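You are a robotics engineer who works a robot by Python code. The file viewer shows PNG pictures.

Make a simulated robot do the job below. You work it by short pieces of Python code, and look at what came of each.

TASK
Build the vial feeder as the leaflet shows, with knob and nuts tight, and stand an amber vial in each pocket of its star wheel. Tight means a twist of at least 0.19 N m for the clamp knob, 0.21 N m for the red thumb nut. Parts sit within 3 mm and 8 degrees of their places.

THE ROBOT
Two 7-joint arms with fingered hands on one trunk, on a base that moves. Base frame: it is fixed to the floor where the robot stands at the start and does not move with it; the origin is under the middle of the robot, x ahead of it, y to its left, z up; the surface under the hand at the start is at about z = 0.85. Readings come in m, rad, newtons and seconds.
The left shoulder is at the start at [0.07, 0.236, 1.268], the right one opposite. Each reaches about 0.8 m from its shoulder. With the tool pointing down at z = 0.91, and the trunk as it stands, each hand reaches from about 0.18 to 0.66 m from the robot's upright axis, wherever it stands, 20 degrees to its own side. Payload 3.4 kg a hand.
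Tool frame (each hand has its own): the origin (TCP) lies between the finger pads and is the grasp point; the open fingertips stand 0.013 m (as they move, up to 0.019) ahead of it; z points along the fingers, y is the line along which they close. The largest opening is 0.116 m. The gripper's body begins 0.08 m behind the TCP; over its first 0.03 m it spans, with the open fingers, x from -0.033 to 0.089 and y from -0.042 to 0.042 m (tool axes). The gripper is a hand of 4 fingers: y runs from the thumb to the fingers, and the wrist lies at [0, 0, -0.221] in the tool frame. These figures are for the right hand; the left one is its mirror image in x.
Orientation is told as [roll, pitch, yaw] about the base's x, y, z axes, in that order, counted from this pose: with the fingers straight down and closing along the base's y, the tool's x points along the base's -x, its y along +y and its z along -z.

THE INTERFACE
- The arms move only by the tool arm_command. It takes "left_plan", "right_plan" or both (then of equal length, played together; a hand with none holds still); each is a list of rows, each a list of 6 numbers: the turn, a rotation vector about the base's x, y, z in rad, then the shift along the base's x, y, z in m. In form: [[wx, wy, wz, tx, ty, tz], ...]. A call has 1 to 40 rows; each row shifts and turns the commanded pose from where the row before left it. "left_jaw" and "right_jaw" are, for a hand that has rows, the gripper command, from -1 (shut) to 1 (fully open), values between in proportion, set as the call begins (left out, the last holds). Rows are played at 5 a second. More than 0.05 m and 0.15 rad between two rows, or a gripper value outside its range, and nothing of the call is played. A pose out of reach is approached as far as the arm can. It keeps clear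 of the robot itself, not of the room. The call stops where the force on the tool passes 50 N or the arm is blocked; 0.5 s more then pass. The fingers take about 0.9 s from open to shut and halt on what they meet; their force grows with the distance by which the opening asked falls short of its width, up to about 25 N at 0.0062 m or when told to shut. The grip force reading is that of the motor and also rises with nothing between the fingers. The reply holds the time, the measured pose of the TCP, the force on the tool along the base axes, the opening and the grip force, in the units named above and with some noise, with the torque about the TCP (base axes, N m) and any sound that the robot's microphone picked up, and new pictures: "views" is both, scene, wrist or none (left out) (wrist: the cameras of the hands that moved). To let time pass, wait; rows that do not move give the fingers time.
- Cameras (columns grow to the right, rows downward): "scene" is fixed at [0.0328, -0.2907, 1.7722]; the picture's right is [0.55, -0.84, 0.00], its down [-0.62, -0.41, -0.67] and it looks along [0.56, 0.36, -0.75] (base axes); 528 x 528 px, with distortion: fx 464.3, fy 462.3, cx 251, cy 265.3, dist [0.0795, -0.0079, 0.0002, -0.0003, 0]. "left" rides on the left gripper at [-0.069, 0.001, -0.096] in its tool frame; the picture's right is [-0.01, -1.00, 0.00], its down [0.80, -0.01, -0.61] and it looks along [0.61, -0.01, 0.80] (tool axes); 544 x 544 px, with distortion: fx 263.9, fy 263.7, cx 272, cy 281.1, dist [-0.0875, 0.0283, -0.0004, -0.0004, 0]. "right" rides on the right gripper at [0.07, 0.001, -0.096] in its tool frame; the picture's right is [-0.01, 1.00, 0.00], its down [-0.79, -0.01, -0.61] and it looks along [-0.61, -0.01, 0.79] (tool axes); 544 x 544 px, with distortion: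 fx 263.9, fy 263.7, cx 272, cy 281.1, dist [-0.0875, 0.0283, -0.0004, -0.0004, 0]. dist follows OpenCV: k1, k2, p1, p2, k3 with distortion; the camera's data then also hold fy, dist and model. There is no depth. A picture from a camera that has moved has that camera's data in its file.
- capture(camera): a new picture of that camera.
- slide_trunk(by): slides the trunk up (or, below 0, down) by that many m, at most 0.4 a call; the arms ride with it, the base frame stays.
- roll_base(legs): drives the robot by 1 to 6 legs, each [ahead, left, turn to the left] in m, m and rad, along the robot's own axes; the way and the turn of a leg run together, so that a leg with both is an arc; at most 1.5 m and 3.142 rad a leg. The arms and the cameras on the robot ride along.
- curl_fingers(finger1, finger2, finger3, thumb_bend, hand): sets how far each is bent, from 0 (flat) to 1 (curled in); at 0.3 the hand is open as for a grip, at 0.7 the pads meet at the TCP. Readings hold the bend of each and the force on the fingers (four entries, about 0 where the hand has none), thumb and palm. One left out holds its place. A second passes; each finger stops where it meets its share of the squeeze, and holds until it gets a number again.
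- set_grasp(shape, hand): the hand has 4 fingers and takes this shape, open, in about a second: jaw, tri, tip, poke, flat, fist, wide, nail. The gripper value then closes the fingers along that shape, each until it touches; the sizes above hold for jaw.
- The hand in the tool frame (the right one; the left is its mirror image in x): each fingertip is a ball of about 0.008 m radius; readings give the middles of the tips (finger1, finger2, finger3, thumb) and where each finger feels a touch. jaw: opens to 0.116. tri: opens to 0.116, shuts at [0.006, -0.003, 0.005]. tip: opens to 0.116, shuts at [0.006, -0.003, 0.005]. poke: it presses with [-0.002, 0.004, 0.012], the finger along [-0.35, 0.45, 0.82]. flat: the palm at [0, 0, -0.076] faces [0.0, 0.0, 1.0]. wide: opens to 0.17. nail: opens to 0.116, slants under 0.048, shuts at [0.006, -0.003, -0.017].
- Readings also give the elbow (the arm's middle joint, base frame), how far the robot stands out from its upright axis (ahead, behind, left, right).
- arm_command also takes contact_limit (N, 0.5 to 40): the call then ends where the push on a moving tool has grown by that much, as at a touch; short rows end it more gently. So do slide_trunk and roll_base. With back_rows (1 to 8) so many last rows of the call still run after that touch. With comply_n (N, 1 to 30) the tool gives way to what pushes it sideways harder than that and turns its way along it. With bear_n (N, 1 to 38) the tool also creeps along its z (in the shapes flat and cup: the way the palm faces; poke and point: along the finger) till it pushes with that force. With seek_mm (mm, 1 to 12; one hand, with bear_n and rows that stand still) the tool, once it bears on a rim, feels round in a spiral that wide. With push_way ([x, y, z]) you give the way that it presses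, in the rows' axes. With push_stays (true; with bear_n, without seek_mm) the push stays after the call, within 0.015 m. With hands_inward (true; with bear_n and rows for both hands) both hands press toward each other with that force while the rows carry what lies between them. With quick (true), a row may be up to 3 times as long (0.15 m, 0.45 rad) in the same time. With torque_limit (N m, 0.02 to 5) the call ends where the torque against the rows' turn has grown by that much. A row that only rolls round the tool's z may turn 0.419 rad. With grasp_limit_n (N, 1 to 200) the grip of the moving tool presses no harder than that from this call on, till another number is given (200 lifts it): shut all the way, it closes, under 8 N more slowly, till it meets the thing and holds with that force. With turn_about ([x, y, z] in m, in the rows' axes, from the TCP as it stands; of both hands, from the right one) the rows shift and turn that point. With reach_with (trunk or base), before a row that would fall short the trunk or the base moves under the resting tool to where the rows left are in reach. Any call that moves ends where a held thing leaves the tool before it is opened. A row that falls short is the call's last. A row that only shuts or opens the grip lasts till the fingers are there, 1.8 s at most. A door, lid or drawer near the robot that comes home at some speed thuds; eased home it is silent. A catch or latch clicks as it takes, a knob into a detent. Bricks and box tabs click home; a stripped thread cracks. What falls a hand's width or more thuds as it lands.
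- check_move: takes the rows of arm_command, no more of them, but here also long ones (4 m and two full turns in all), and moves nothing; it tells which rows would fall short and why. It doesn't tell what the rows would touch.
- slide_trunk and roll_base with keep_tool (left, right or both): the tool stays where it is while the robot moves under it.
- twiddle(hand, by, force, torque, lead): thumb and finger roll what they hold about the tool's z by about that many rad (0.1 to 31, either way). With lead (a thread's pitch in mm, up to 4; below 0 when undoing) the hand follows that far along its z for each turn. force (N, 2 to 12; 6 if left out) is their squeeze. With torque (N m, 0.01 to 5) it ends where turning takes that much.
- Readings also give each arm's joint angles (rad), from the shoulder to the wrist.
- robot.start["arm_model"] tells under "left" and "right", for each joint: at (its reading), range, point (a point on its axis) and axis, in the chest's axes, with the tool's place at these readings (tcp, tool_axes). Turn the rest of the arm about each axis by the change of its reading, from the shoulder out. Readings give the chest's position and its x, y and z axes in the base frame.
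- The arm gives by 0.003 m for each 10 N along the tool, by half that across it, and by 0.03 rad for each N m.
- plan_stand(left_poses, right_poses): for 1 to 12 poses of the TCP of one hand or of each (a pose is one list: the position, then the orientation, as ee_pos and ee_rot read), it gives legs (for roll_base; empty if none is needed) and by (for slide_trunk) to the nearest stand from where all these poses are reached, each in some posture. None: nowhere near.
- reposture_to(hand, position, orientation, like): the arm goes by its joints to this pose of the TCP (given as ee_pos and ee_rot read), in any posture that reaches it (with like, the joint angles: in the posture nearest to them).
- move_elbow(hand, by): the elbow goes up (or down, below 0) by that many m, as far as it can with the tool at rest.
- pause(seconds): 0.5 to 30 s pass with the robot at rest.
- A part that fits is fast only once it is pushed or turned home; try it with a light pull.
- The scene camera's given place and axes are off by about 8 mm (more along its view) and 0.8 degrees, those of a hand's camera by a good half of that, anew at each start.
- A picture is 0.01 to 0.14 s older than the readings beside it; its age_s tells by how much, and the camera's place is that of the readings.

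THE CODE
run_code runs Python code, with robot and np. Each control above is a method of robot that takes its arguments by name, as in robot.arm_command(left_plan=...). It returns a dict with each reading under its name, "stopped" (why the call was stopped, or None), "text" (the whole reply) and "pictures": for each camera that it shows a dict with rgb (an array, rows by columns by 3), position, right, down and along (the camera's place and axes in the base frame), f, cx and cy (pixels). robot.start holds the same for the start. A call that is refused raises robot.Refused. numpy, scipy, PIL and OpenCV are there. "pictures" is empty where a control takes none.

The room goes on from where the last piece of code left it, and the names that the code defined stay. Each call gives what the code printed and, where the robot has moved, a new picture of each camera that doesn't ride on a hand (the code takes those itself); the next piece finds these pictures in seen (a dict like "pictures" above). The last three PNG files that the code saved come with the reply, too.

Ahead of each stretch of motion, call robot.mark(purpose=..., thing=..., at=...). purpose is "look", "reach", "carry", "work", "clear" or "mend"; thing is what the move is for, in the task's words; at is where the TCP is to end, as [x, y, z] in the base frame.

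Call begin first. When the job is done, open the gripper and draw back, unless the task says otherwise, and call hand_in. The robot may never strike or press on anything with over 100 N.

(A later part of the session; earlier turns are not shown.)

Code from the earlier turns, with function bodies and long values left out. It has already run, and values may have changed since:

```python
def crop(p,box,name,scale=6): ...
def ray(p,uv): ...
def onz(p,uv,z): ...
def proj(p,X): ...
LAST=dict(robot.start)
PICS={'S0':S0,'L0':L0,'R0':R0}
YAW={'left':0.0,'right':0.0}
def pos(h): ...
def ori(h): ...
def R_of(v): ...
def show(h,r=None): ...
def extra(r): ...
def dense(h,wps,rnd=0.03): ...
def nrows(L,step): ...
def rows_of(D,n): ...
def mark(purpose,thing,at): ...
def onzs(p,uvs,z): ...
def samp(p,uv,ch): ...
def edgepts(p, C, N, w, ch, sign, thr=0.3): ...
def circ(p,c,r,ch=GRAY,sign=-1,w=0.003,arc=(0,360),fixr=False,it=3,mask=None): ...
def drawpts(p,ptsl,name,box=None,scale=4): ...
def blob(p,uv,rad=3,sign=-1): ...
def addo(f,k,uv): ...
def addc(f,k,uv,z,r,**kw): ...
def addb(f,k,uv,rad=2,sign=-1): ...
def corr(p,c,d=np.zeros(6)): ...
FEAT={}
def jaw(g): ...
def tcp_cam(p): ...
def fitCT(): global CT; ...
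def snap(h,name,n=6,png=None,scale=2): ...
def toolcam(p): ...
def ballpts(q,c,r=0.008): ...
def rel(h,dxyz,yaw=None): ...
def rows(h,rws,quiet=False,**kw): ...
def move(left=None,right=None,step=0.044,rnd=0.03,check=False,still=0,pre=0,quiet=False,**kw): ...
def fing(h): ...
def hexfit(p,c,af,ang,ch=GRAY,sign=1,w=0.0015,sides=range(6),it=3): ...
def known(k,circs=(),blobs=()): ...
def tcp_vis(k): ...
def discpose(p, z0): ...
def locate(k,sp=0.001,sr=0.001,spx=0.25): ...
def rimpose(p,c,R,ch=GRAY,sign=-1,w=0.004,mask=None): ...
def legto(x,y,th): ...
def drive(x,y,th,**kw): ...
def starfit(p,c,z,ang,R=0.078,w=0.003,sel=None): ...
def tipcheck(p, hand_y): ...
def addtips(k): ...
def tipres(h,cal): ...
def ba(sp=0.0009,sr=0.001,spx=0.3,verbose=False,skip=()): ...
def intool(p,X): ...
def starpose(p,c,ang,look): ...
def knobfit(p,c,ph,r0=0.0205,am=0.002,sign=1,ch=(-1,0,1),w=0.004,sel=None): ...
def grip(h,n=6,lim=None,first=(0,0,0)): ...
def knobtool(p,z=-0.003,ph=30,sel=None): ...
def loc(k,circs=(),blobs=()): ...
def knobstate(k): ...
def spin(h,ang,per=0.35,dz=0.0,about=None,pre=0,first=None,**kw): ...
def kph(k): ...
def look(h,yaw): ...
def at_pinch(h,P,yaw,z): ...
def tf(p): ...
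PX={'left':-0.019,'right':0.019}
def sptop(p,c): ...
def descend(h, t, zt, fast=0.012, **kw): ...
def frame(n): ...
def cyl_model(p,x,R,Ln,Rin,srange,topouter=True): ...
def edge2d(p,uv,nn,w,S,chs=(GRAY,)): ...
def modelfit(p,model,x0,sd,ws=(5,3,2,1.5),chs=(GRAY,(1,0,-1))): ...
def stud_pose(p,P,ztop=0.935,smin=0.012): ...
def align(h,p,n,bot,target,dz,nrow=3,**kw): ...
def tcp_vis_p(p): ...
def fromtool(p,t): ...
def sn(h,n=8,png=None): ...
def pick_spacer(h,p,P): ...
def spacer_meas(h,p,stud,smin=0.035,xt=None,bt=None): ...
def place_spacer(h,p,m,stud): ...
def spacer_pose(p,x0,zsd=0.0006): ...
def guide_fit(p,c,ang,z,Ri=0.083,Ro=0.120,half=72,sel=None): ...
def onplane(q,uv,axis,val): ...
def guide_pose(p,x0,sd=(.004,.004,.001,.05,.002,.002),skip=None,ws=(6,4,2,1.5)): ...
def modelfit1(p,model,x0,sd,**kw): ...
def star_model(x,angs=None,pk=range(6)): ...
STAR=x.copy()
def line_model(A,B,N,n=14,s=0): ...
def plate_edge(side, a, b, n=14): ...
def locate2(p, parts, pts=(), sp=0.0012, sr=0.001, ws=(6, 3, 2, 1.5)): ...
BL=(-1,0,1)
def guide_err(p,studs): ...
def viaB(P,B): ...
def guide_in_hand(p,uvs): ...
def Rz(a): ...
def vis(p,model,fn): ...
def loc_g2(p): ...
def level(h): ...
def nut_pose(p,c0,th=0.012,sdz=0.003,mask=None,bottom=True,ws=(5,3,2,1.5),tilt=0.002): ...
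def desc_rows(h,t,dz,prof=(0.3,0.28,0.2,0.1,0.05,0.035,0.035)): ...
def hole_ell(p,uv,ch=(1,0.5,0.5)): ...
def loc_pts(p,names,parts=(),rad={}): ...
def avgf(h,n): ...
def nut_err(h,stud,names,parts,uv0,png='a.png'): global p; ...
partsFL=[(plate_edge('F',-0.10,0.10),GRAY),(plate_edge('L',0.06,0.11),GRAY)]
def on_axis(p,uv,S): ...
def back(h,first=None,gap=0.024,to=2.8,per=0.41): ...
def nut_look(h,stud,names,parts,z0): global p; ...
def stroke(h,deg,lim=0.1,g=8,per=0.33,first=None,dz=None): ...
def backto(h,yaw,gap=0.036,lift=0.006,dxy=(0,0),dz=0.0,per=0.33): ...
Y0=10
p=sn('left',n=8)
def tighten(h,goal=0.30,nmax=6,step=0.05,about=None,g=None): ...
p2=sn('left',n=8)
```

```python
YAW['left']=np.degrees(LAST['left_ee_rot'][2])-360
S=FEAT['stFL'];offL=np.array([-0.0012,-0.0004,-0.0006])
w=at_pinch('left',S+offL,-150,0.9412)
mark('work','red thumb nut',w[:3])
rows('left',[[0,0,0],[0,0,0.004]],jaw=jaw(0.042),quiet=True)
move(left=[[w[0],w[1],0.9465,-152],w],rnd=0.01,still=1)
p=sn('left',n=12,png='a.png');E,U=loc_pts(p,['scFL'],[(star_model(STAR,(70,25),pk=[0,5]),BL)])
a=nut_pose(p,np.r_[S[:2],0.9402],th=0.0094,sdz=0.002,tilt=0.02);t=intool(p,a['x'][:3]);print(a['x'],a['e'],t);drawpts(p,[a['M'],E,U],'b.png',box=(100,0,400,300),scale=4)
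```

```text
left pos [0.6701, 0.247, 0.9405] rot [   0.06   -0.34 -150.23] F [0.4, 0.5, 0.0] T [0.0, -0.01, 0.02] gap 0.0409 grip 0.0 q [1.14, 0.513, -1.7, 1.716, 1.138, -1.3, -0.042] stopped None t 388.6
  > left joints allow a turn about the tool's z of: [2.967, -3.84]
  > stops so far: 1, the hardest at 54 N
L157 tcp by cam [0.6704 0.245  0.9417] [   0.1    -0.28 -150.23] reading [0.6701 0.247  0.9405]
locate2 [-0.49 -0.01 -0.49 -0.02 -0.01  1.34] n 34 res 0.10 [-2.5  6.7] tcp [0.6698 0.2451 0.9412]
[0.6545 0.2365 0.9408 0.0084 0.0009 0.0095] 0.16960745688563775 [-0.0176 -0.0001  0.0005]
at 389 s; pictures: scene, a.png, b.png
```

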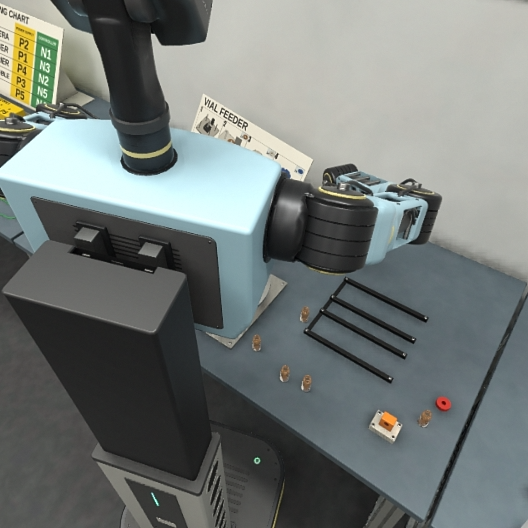

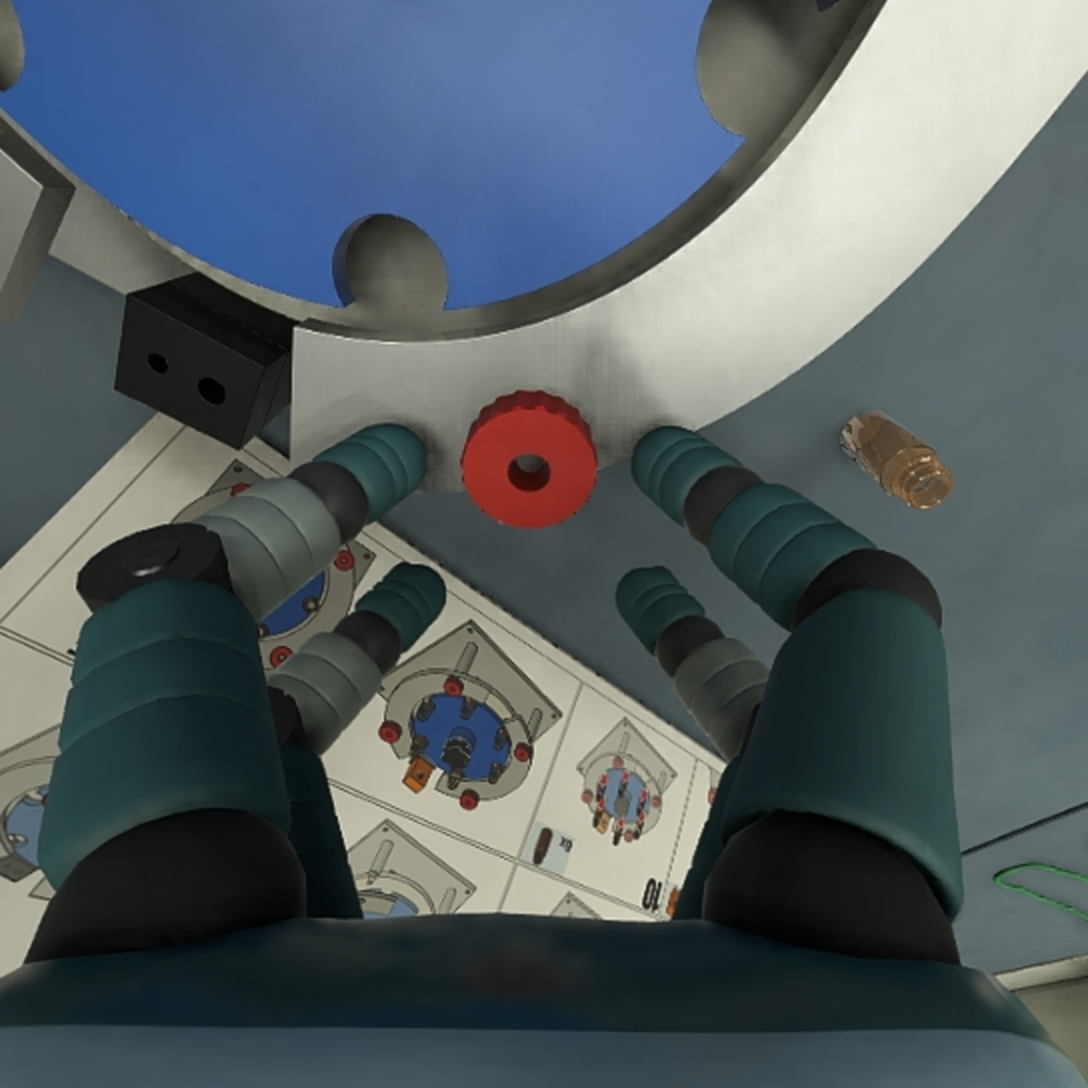

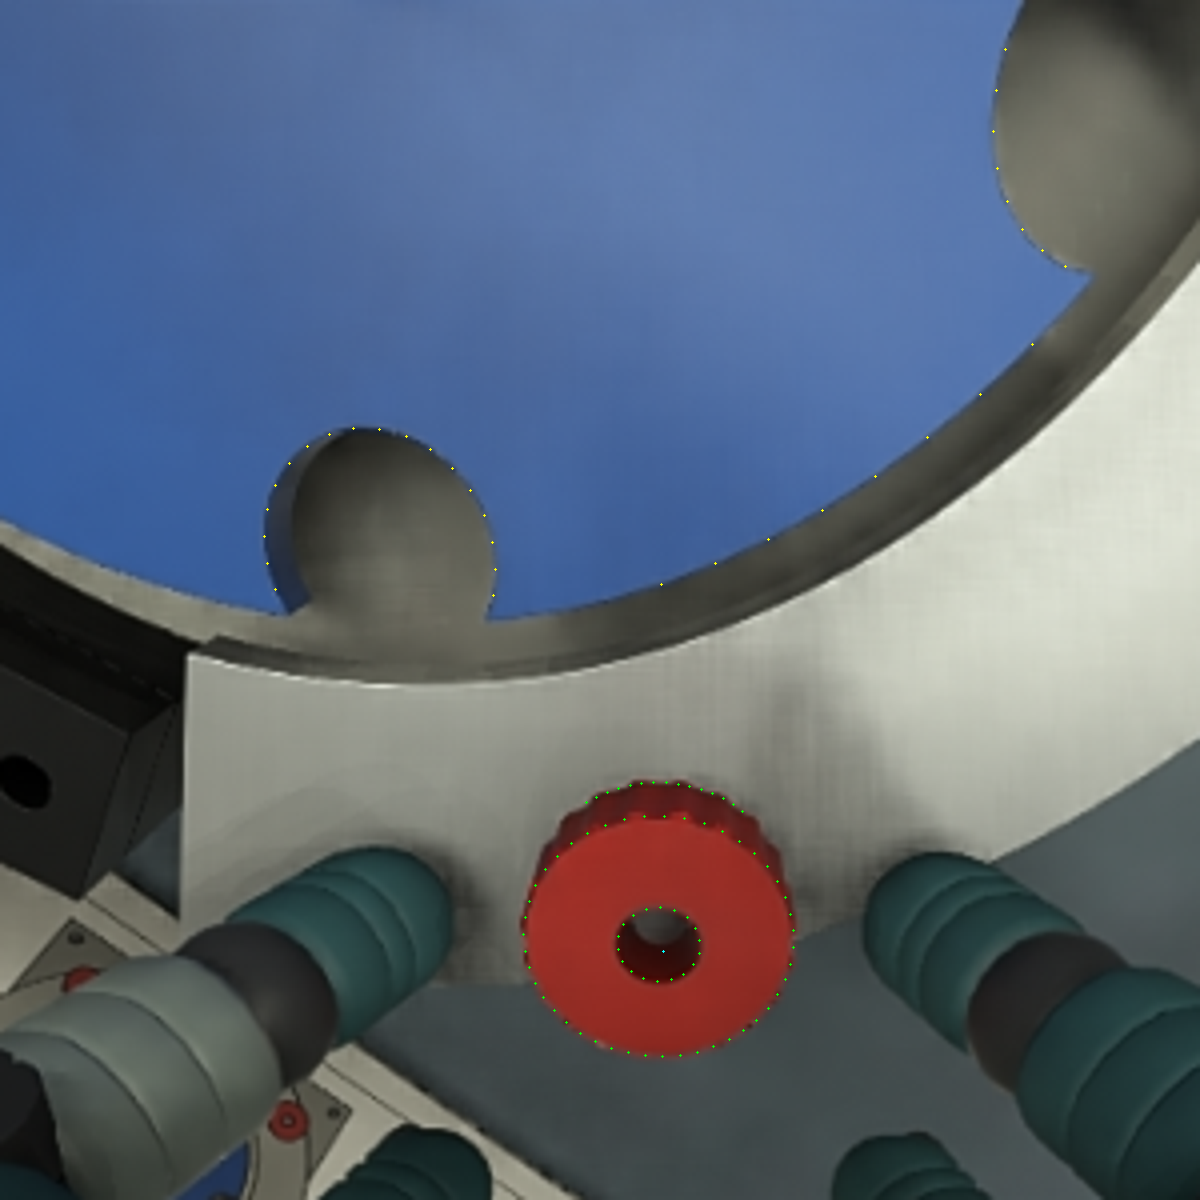

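```python
L=look('left',YAW['left'])
r=grip('left',n=5,lim=18,first=0.0011*L)
def lever(h): return ori(h)@np.array([PX[h],0,0])
def nutT(h):
    F=np.array(LAST[h+'_ft_force']);T=np.array(LAST[h+'_ft_torque']);return T[2]-np.cross(lever(h),F)[2]
def tighten(h,goal=0.30,nmax=6,step=0.05):
    T=[]
    for k in range(nmax):
        r=rows(h,[[0,0,-step,0,0,0]],quiet=True,turn_about=[float(a) for a in lever(h)]);T.append(nutT(h))
        print('Tnut %.3f'%T[-1],'T',r[h+'_ft_torque'],'F',r[h+'_ft_force'],'yaw %.2f'%np.degrees(r[h+'_ee_rot'][2]),'grip',r[h+'_grip_force'],r[h+'_finger forces'],r['stopped'])
        if r['stopped'] or T[-1]>=goal: break
    return T
print(nutT('left'))
p1=sn('left',n=8);crop(p1,(205,170,325,290),'a.png',8)
tighten('left',nmax=3,step=0.07)
p2=sn('left',n=8);crop(p2,(205,170,325,290),'b.png',8);fing('left')
```

```text
left pos [0.6711, 0.246, 0.9403] rot [   0.06   -0.34 -150.29] F [0.0, 0.1, -0.4] T [0.01, 0.03, 0.03] gap 0.0151 grip 2.9 q [1.14, 0.511, -1.7, 1.71, 1.14, -1.3, -0.045] stopped None t 390.2
  > left joints allow a turn about the tool's z of: [2.967, -3.84]
  > stops so far: 1, the hardest at 54 N
left tips [[-0.0187, 0.0216, 0.0049], [0.0193, 0.0091, 0.0051], [0.0189, -0.0061, 0.0045], [-0.019, -0.0219, 0.0051]] f [0.0, 0.0, 0.0, 0.0, 0.2, 0.0]
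0.03165015374156283
L158 tcp by cam [0.6706 0.2442 0.94  ] [   0.17   -0.32 -150.26] reading [0.6711 0.246  0.9403]
Tnut 0.027 T [0.0, 0.0, 0.02] F [-0.8, 0.0, -0.6] yaw -154.07 grip 18.3 [16.6, 0.0, 0.0, 0.0, 17.3, 0.0] None
Tnut 0.175 T [0.0, -0.08, 0.18] F [0.4, -0.1, -2.2] yaw -157.62 grip 17.7 [17.7, 0.0, 0.0, 0.0, 17.0, 0.1] None
Tnut 0.204 T [0.0, 0.01, 0.2] F [-1.6, -0.3, -0.3] yaw -161.57 grip 18.6 [18.0, 0.0, 0.0, 0.0, 18.5, 0.0] None
L159 tcp by cam [0.6727 0.243  0.9412] [   0.09    0.17 -161.6 ] reading [0.6718 0.2424 0.9401]
left tips [[-0.0186, 0.0177, 0.0039], [0.0187, 0.0062, 0.0039], [0.0192, -0.004, 0.0041], [-0.0194, -0.0194, 0.0036]] f [18.0, 0.0, 0.0, 0.0, 18.5, 0.0]
at 392 s; pictures: scene, a.png, b.png
```

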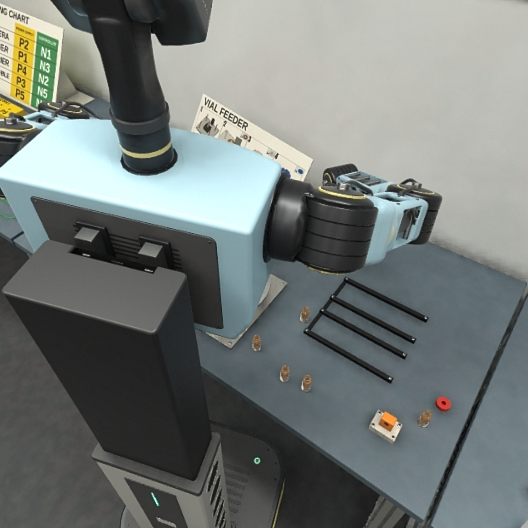

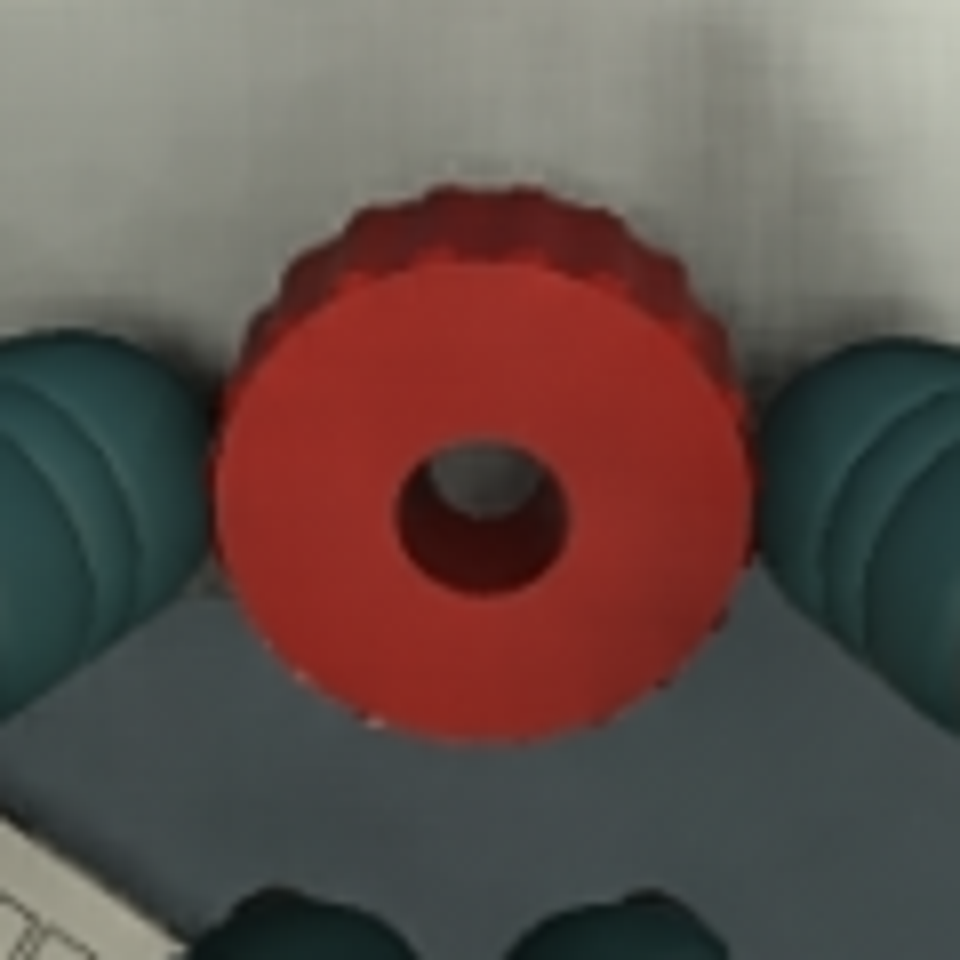

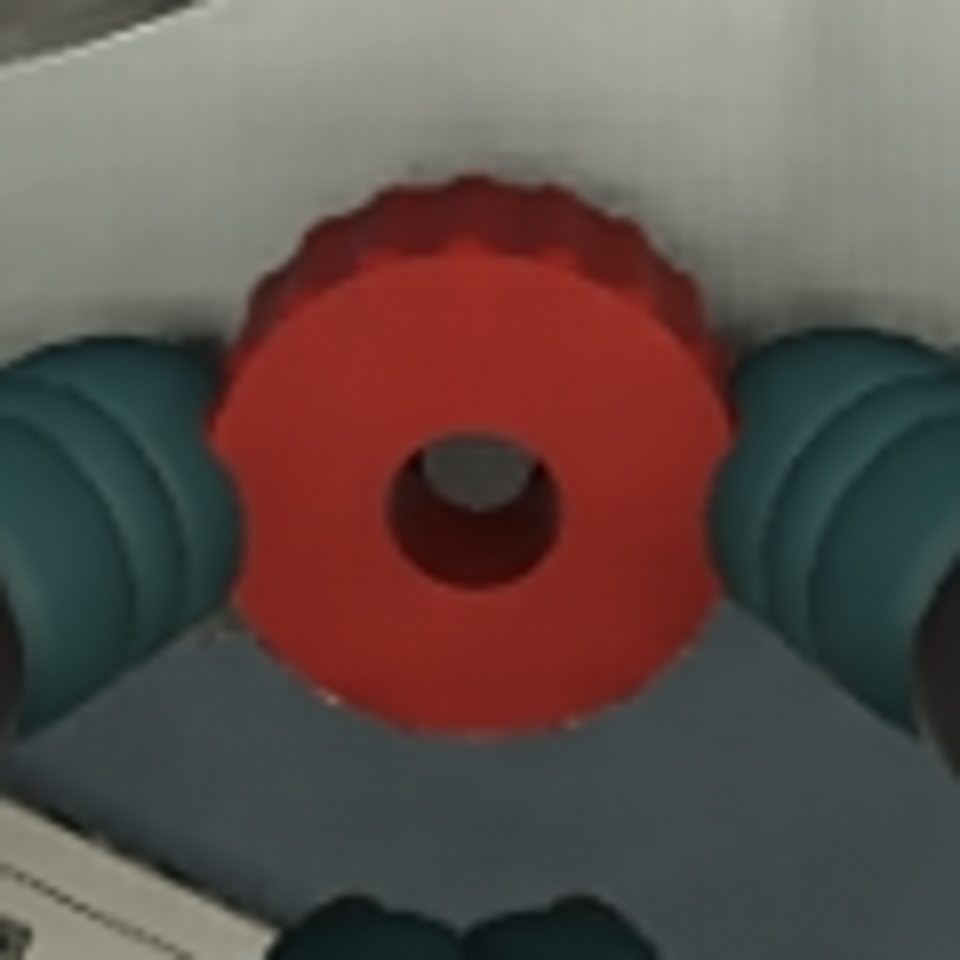

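```python
r=rows('left',[[0,0,0],[0,0,0]],jaw=-1,grasp_limit_n=30);fing('left');print(nutT('left'))
tighten('left',goal=0.33,nmax=3,step=0.06)
p2=sn('left',n=8);crop(p2,(205,170,325,290),'b.png',8);fing('left')
```

```text
left pos [0.6719, 0.2425, 0.9401] rot [   0.      0.17 -161.63] F [-1.4, 0.9, 0.8] T [-0.03, -0.07, 0.21] gap 0.0137 grip 25.0 q [1.155, 0.497, -1.717, 1.707, 1.141, -1.29, -0.23] stopped None t 393.2
  > left joints allow a turn about the tool's z of: [2.793, -4.014]
  > stops so far: 1, the hardest at 54 N
left tips [[-0.0186, 0.0177, 0.0039], [0.0187, 0.0062, 0.0039], [0.0192, -0.004, 0.0041], [-0.0205, -0.0176, 0.0042]] f [23.7, 0.0, 0.1, 0.1, 24.8, 0.0]
0.23461105745758407
Tnut 0.282 T [-0.02, -0.06, 0.26] F [-1.8, 0.7, -0.2] yaw -164.84 grip 24.9 [23.9, 0.0, 0.0, 0.1, 25.2, 0.0] None
Tnut 0.299 T [0.01, -0.06, 0.3] F [-3.1, -0.7, 0.5] yaw -168.68 grip 25.0 [24.8, 0.0, 0.0, 0.0, 26.3, 0.0] None
Tnut 0.377 T [0.03, -0.09, 0.35] F [-4.3, 0.8, 0.6] yaw -171.83 grip 25.3 [25.3, 0.0, 0.1, 0.1, 26.8, 0.1] None
L160 tcp by cam [0.6727 0.2391 0.9414] [  -0.06    0.16 -171.82] reading [0.6742 0.2402 0.9398]
left tips [[-0.0186, 0.0177, 0.0039], [0.0187, 0.0062, 0.0039], [0.0192, -0.004, 0.0041], [-0.0193, -0.0188, 0.0042]] f [25.3, 0.0, 0.1, 0.1, 26.8, 0.1]
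at 396 s; pictures: scene, b.png
```

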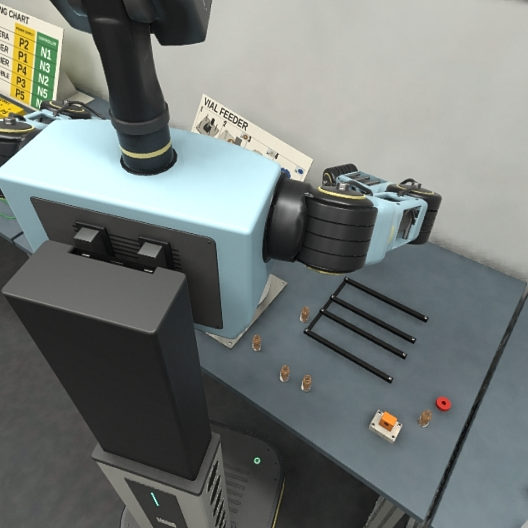

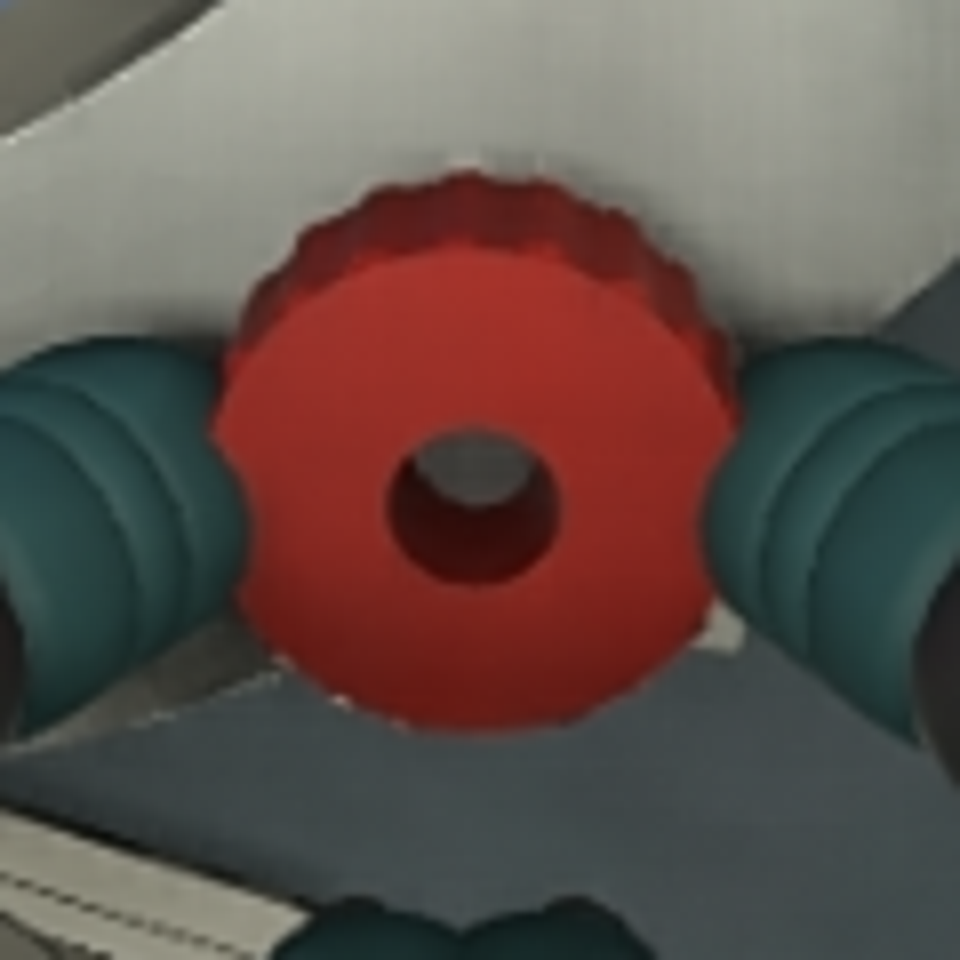

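```python
YAW['left']=np.degrees(LAST['left_ee_rot'][2])
mark('clear','red thumb nut',list(pos('left')+[0,0,0.03]))
rows('left',[[0,0,0],[0,0,0.002],[0,0,0.012]],jaw=jaw(0.040),quiet=True)
N2=FEAT['nut2'];mark('reach','red thumb nut',[N2[0],N2[1],0.864])
P=pos('left')
move(left=[[P[0]-0.005,P[1]+0.01,0.985,-160],[0.53,0.325,0.985,-50],[N2[0],N2[1],0.95,-22],[N2[0],N2[1],0.895,-20]],left_jaw=jaw(0.034),still=1)
p=sn('left',png='a.png')
a=nut_pose(p,np.r_[N2[:2],0.8645],th=0.0092,sdz=0.001);t=intool(p,a['x'][:3]);print(a['x'],a['e'],t)
```

```text
left pos [0.4797, 0.3396, 0.8964] rot [  0.    -0.06 -20.23] F [-0.2, 0.8, -0.5] T [0.03, 0.04, 0.03] gap 0.0328 grip 0.1 q [0.663, 1.143, -1.614, 2.238, 0.679, -1.176, 2.234] stopped None t 403.2
  > left joints allow a turn about the tool's z of: [5.585, -0.873]
  > stops so far: 1, the hardest at 54 N
L161 tcp by cam [0.4806 0.3397 0.8969] [  0.    -0.13 -20.21] reading [0.4797 0.3396 0.8964]
[ 0.4816  0.341   0.8648  0.009  -0.0003  0.0004] 0.10157035770917182 [-0.0004  0.0015  0.0321]
at 403 s; pictures: scene, a.png
```

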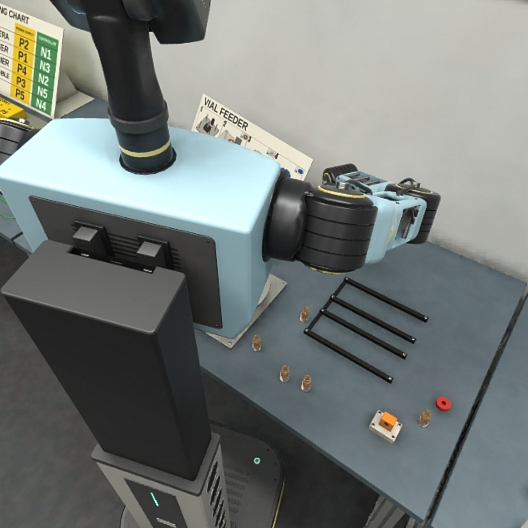

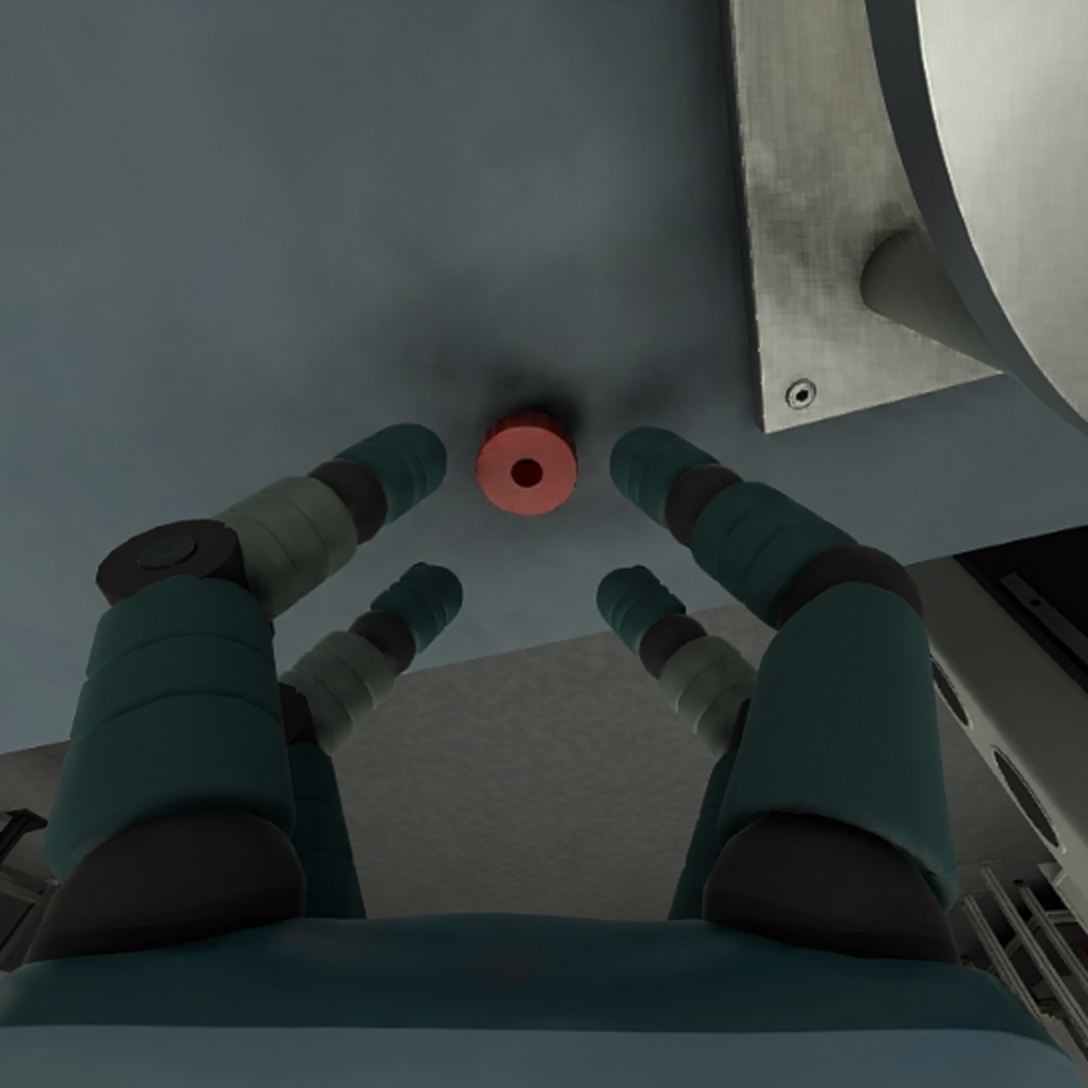

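```python
r=rows('left',desc_rows('left',[t[0]*0.5,t[1]*0.6],0.0325),contact_limit=2);fing('left')
p=sn('left');a=nut_pose(p,onz(p,(265,272),0.8645),th=0.0092,sdz=0.003);t=intool(p,a['x'][:3]);print(a['x'],a['e'],t);drawpts(p,[a['M']],'a.png',box=(190,200,350,340),scale=6)
```

```text
left pos [0.4813, 0.3389, 0.8633] rot [  0.06  -0.17 -20.23] F [1.4, 0.4, 2.4] T [-0.02, 0.01, -0.04] gap 0.0328 grip 0.0 q [0.656, 1.084, -1.667, 2.128, 0.642, -1.107, 2.243] stopped None t 405.3
  > left joints allow a turn about the tool's z of: [5.585, -0.873]
  > stops so far: 1, the hardest at 54 N
left tips [[-0.0191, 0.0258, 0.0058], [0.0191, 0.024, 0.0046], [0.0195, -0.025, 0.0049], [-0.019, -0.0253, 0.0049]] f [0.5, 0.0, 0.6, 0.0, 1.0, 0.0]
L162 tcp by cam [0.4826 0.3402 0.8632] [ -0.03  -0.23 -20.23] reading [0.4813 0.3389 0.8633]
[ 0.4832  0.3411  0.864   0.0094 -0.0006  0.0006] 0.14225464336018576 [-0.0003  0.001  -0.0008]
at 405 s; pictures: scene, a.png
```

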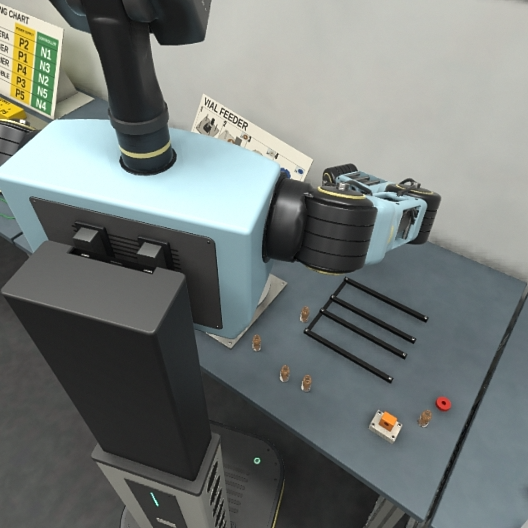

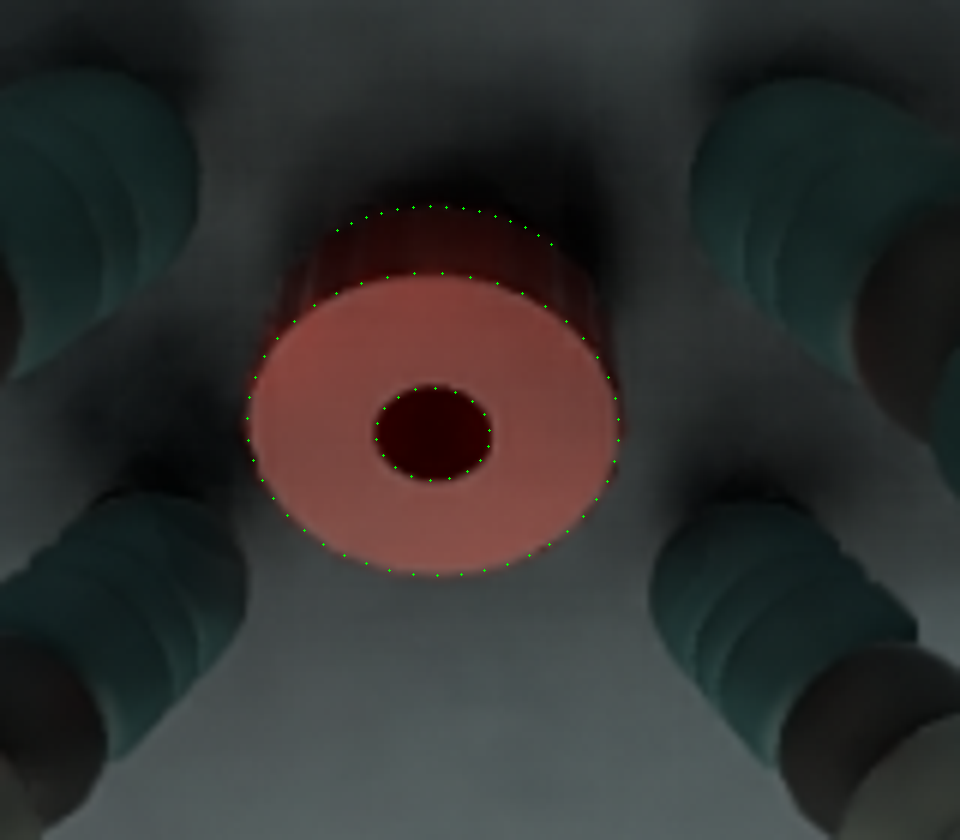

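```python
r=rows('left',[[0,0,0.0003]]+[[0,0,0]]*4,jaw=jaw(0.001),grasp_limit_n=8);fing('left');print(r['left_touch'])
p=sn('left');crop(p,(190,200,350,340),'a.png',6)
```

```text
left pos [0.4809, 0.3414, 0.8643] rot [  0.17  -0.17 -20.23] F [0.2, 1.9, 2.7] T [0.02, 0.01, -0.03] gap 0.0 grip 8.1 q [0.656, 1.089, -1.667, 2.131, 0.642, -1.107, 2.241] stopped None t 407.0
  > left joints allow a turn about the tool's z of: [5.585, -0.873]
  > stops so far: 1, the hardest at 54 N
left tips [[-0.0193, 0.0082, 0.0053], [0.0196, 0.0083, 0.0049], [0.0195, -0.0089, 0.0052], [-0.0185, -0.006, 0.0051]] f [1.9, 4.2, 1.2, 0.1, 2.1, 0.0]
[[-0.0141, 0.0058, 0.0084], [0.0167, 0.0075, 0.01], [0.0131, -0.0045, 0.0044], [-0.0127, -0.0029, 0.0048]]
L163 tcp by cam [0.4815 0.3422 0.8653] [  0.09  -0.14 -20.33] reading [0.4809 0.3414 0.8643]
at 407 s; pictures: scene, a.png
```

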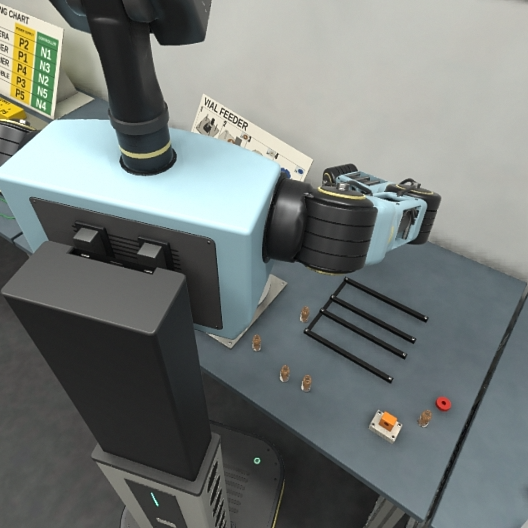

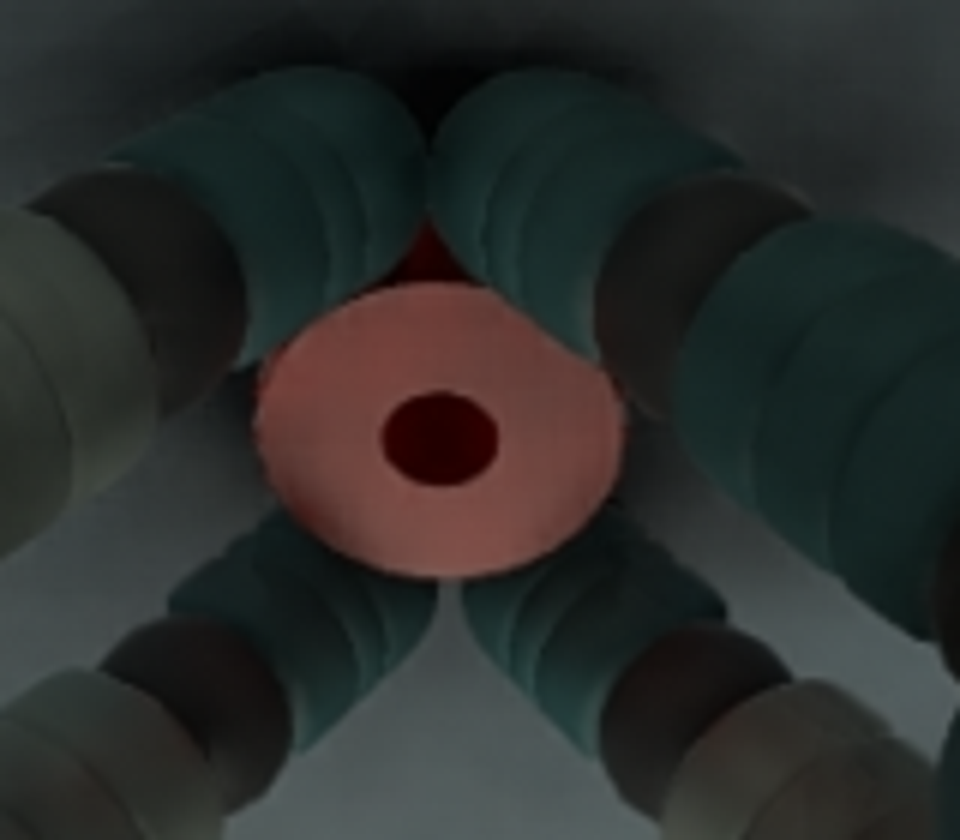

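```python
S=FEAT['stNL'];mark('carry','red thumb nut',[S[0],S[1],0.945])
r=rows('left',[[0,0,0.003],[0,0,0.007]]);fing('left');print(r['left_touch'])
p=sn('left');crop(p,(190,200,350,340),'a.png',6);print(hole_ell(p,(263,273),(1,0,0)),hole_ell(PICS['L163'],(263,273),(1,0,0)))
```

```text
left pos [0.4811, 0.3421, 0.8728] rot [  0.06  -0.17 -20.23] F [-0.3, -0.7, -0.2] T [0.01, 0.01, 0.03] gap 0.0 grip 8.3 q [0.665, 1.107, -1.658, 2.162, 0.654, -1.122, 2.238] stopped None t 407.9
  > left joints allow a turn about the tool's z of: [5.585, -0.873]
  > stops so far: 1, the hardest at 54 N
left tips [[-0.0193, 0.0069, 0.004], [0.019, 0.0065, 0.0033], [0.0194, -0.0055, 0.0039], [-0.0188, -0.0049, 0.0032]] f [0.0, 0.1, 0.0, 0.0, 0.1, 0.0]
Traceback (most recent call last):
  File "code140", line 2, in <module>
    r=rows('left',[[0,0,0.003],[0,0,0.007]]);fing('left');print(r['left_touch'])
                                                                ~^^^^^^^^^^^^^^
KeyError: 'left_touch'
at 408 s; pictures: scene
```

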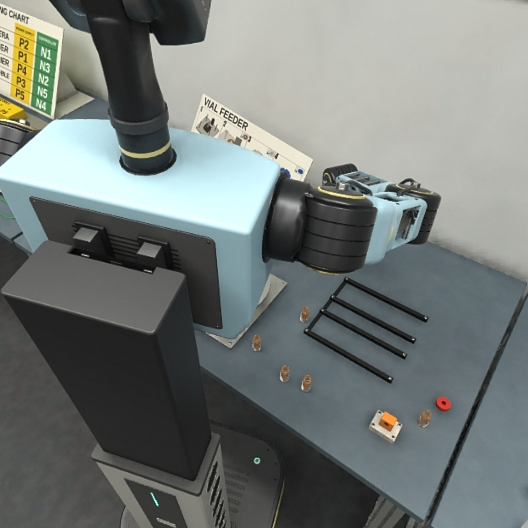

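```python
p=sn('left');crop(p,(190,200,350,340),'a.png',6)
```

```text
L164 tcp by cam [0.4839 0.3414 0.8743] [  0.07  -0.14 -20.28] reading [0.4811 0.3421 0.8728]
at 408 s; pictures: a.png
```

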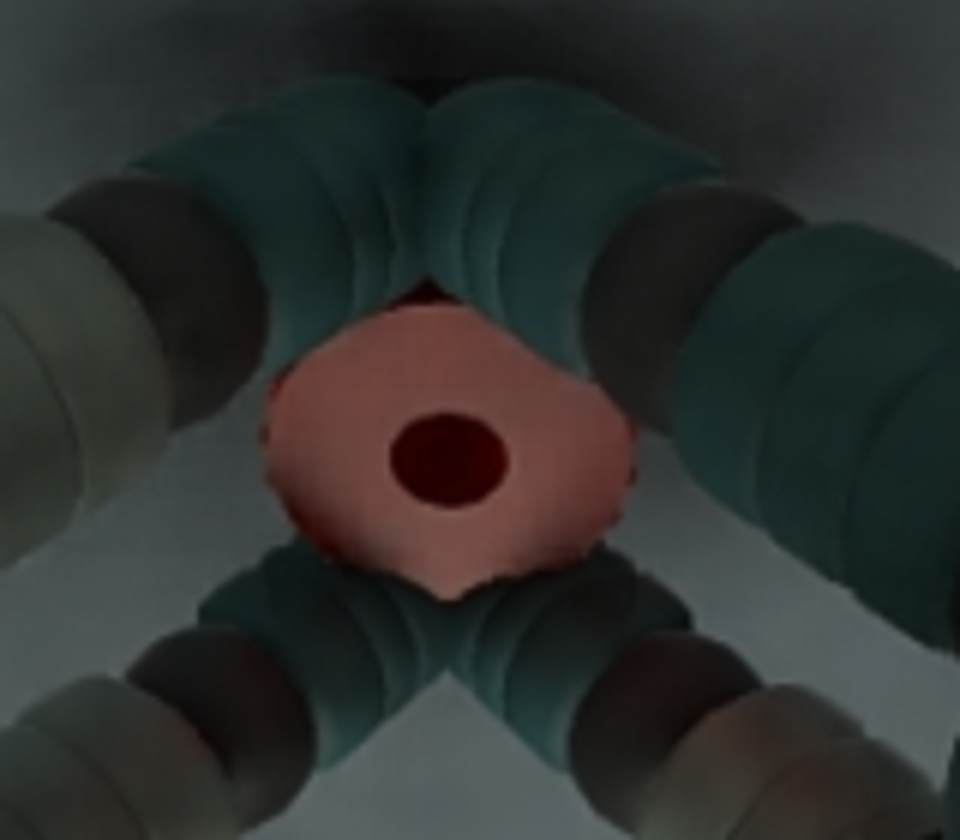

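```python
move(left=[[0.484,0.335,0.95,-20],[S[0],S[1],0.972,-22],[S[0],S[1],0.952,-22]],still=1,rnd=0.025)
p=sn('left',n=12,png='a.png');fing('left')
```

```text
left pos [0.5035, 0.2424, 0.952] rot [  0.    0.  -21.6] F [1.0, -0.2, -0.9] T [0.01, 0.02, 0.02] gap 0.0 grip 7.4 q [0.77, 0.82, -1.606, 2.323, 0.742, -1.504, 2.459] stopped None t 409.9
  > left joints allow a turn about the tool's z of: [6.109, -1.745]
  > stops so far: 1, the hardest at 54 N
L165 tcp by cam [0.5063 0.2417 0.9529] [  0.01  -0.06 -21.64] reading [0.5035 0.2424 0.952 ]
left tips [[-0.0193, 0.0069, 0.004], [0.019, 0.0065, 0.0033], [0.0194, -0.0055, 0.0039], [-0.0188, -0.0049, 0.0032]] f [0.1, 0.0, 0.0, 0.0, 0.0, 0.0]
at 410 s; pictures: scene, a.png
```

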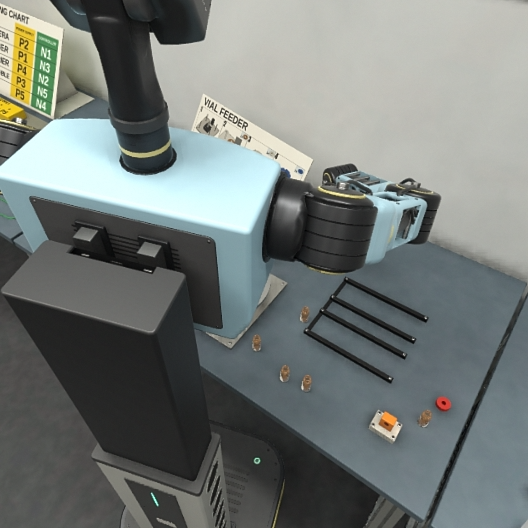

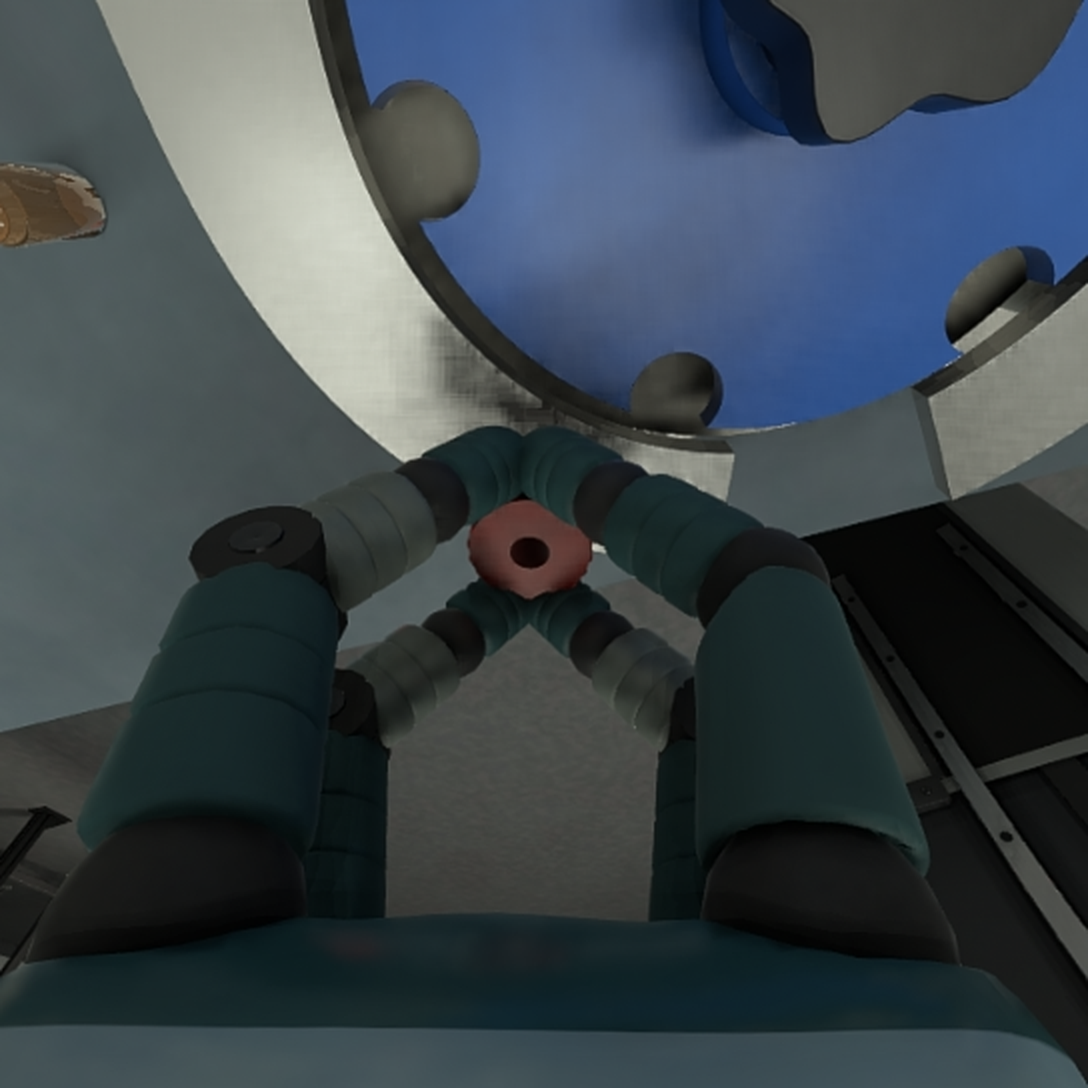

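```python
def visible(p,model,vmax=215):
    C,N,S_=model;uv=proj(p,C);k=(uv[:,1]<vmax);return C[k],N[k],(S_[k] if np.ndim(S_) else S_)
def nut_err2(h,stud,names,partsf,uv0,x0=0.0002,new=True):
    global p
    if new: p=sn(h,n=12)
    E,U=loc_pts(p,names,partsf(p))
    u,ax,an=hole_ell(p,uv0,(1,0,0));q=toolcam(p);d=ray(q,u);o=q['position'];tl=o+d*(x0-o[0])/d[0];N=fromtool(p,tl)
    print('hole',u,ax,'view %.1f'%np.degrees(np.arccos(min(1,ax[1]/ax[0]))),round(an),tl,'err',FEAT[stud]-N)
    drawpts(p,[E,U,[u]] if len(U) else [E,[u]],'a.png',scale=2);return FEAT[stud]-N
partsNL=lambda p:[(visible(p,star_model(STAR,(150,62),pk=[0,1,2])),BL)]
e=nut_err2('left','stNL',[],partsNL,(264.8,276.3),new=False)
```

```text
locate2 [-2.4  -0.04 -0.25  0.16  0.05  2.17] n 71 res 0.05 [] tcp [0.5038 0.2415 0.9527]
hole [264.4121 275.9244] [9.7926 7.7905] view 37.3 95 [ 0.0002 -0.0002 -0.003 ] err [-0.0017  0.0011 -0.0208]
at 410 s; pictures: a.png
```

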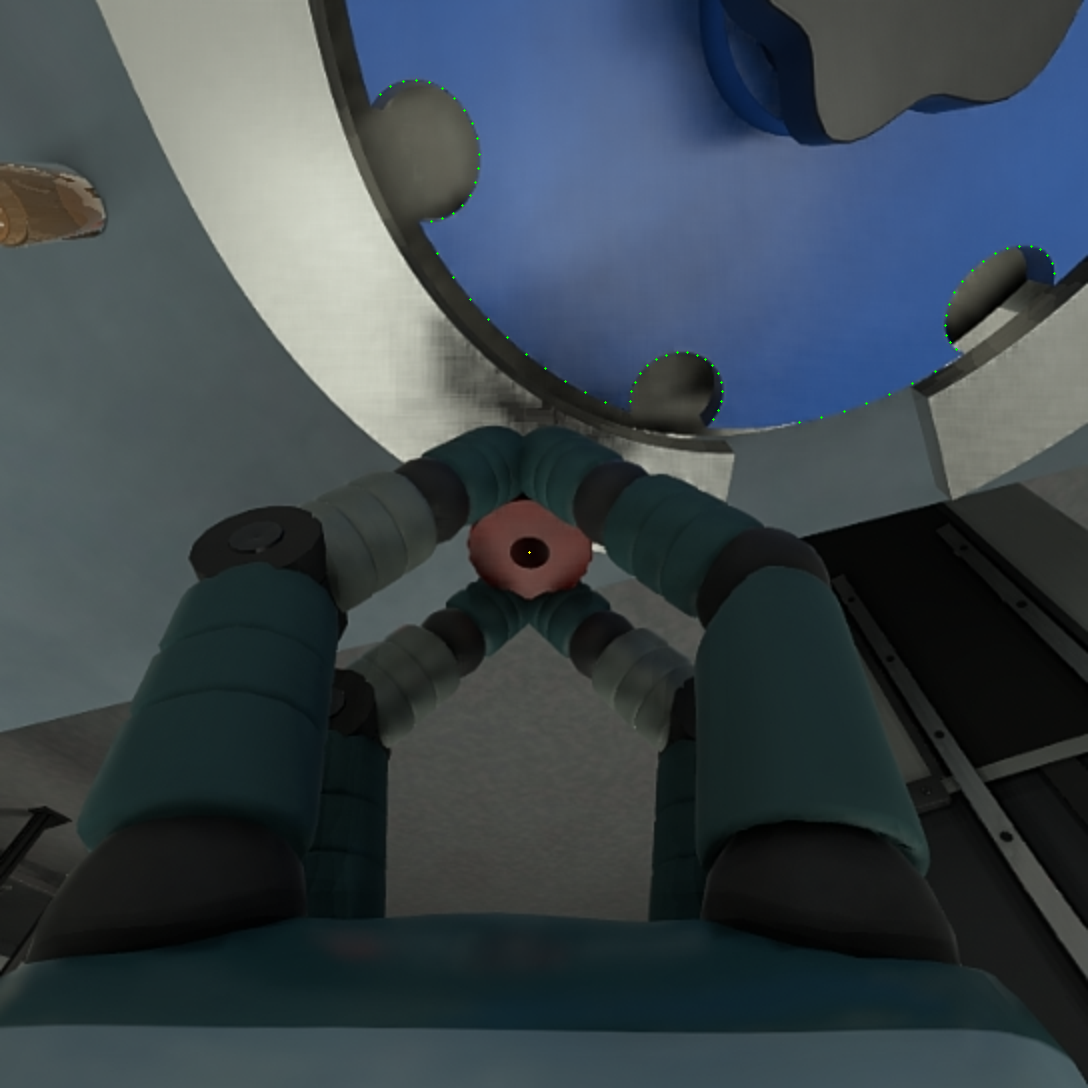

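```python
r=rows('left',[[-0.0012,0.0007,-0.003],[0,0,-0.0015]])
e=nut_err2('left','stNL',[],partsNL,(264.8,276.3))
```

```text
left pos [0.5023, 0.2411, 0.9482] rot [ -0.11  -0.11 -21.6 ] F [0.7, -0.5, 0.1] T [0.01, -0.01, -0.01] gap 0.0 grip 8.2 q [0.759, 0.82, -1.613, 2.314, 0.728, -1.494, 2.457] stopped None t 410.6
  > left joints allow a turn about the tool's z of: [6.109, -1.745]
  > stops so far: 1, the hardest at 54 N
L166 tcp by cam [0.5029 0.2414 0.9473] [  0.04  -0.06 -21.6 ] reading [0.5023 0.2411 0.9482]
locate2 [-0.02 -0.19  0.96 -0.14  0.03  1.14] n 71 res 0.08 [] tcp [0.5028 0.2411 0.9483]
hole [264.3839 275.8992] [9.7457 7.8062] view 36.8 95 [ 0.0002 -0.0002 -0.003 ] err [-0.0007  0.0015 -0.0163]
at 411 s; pictures: scene, a.png
```

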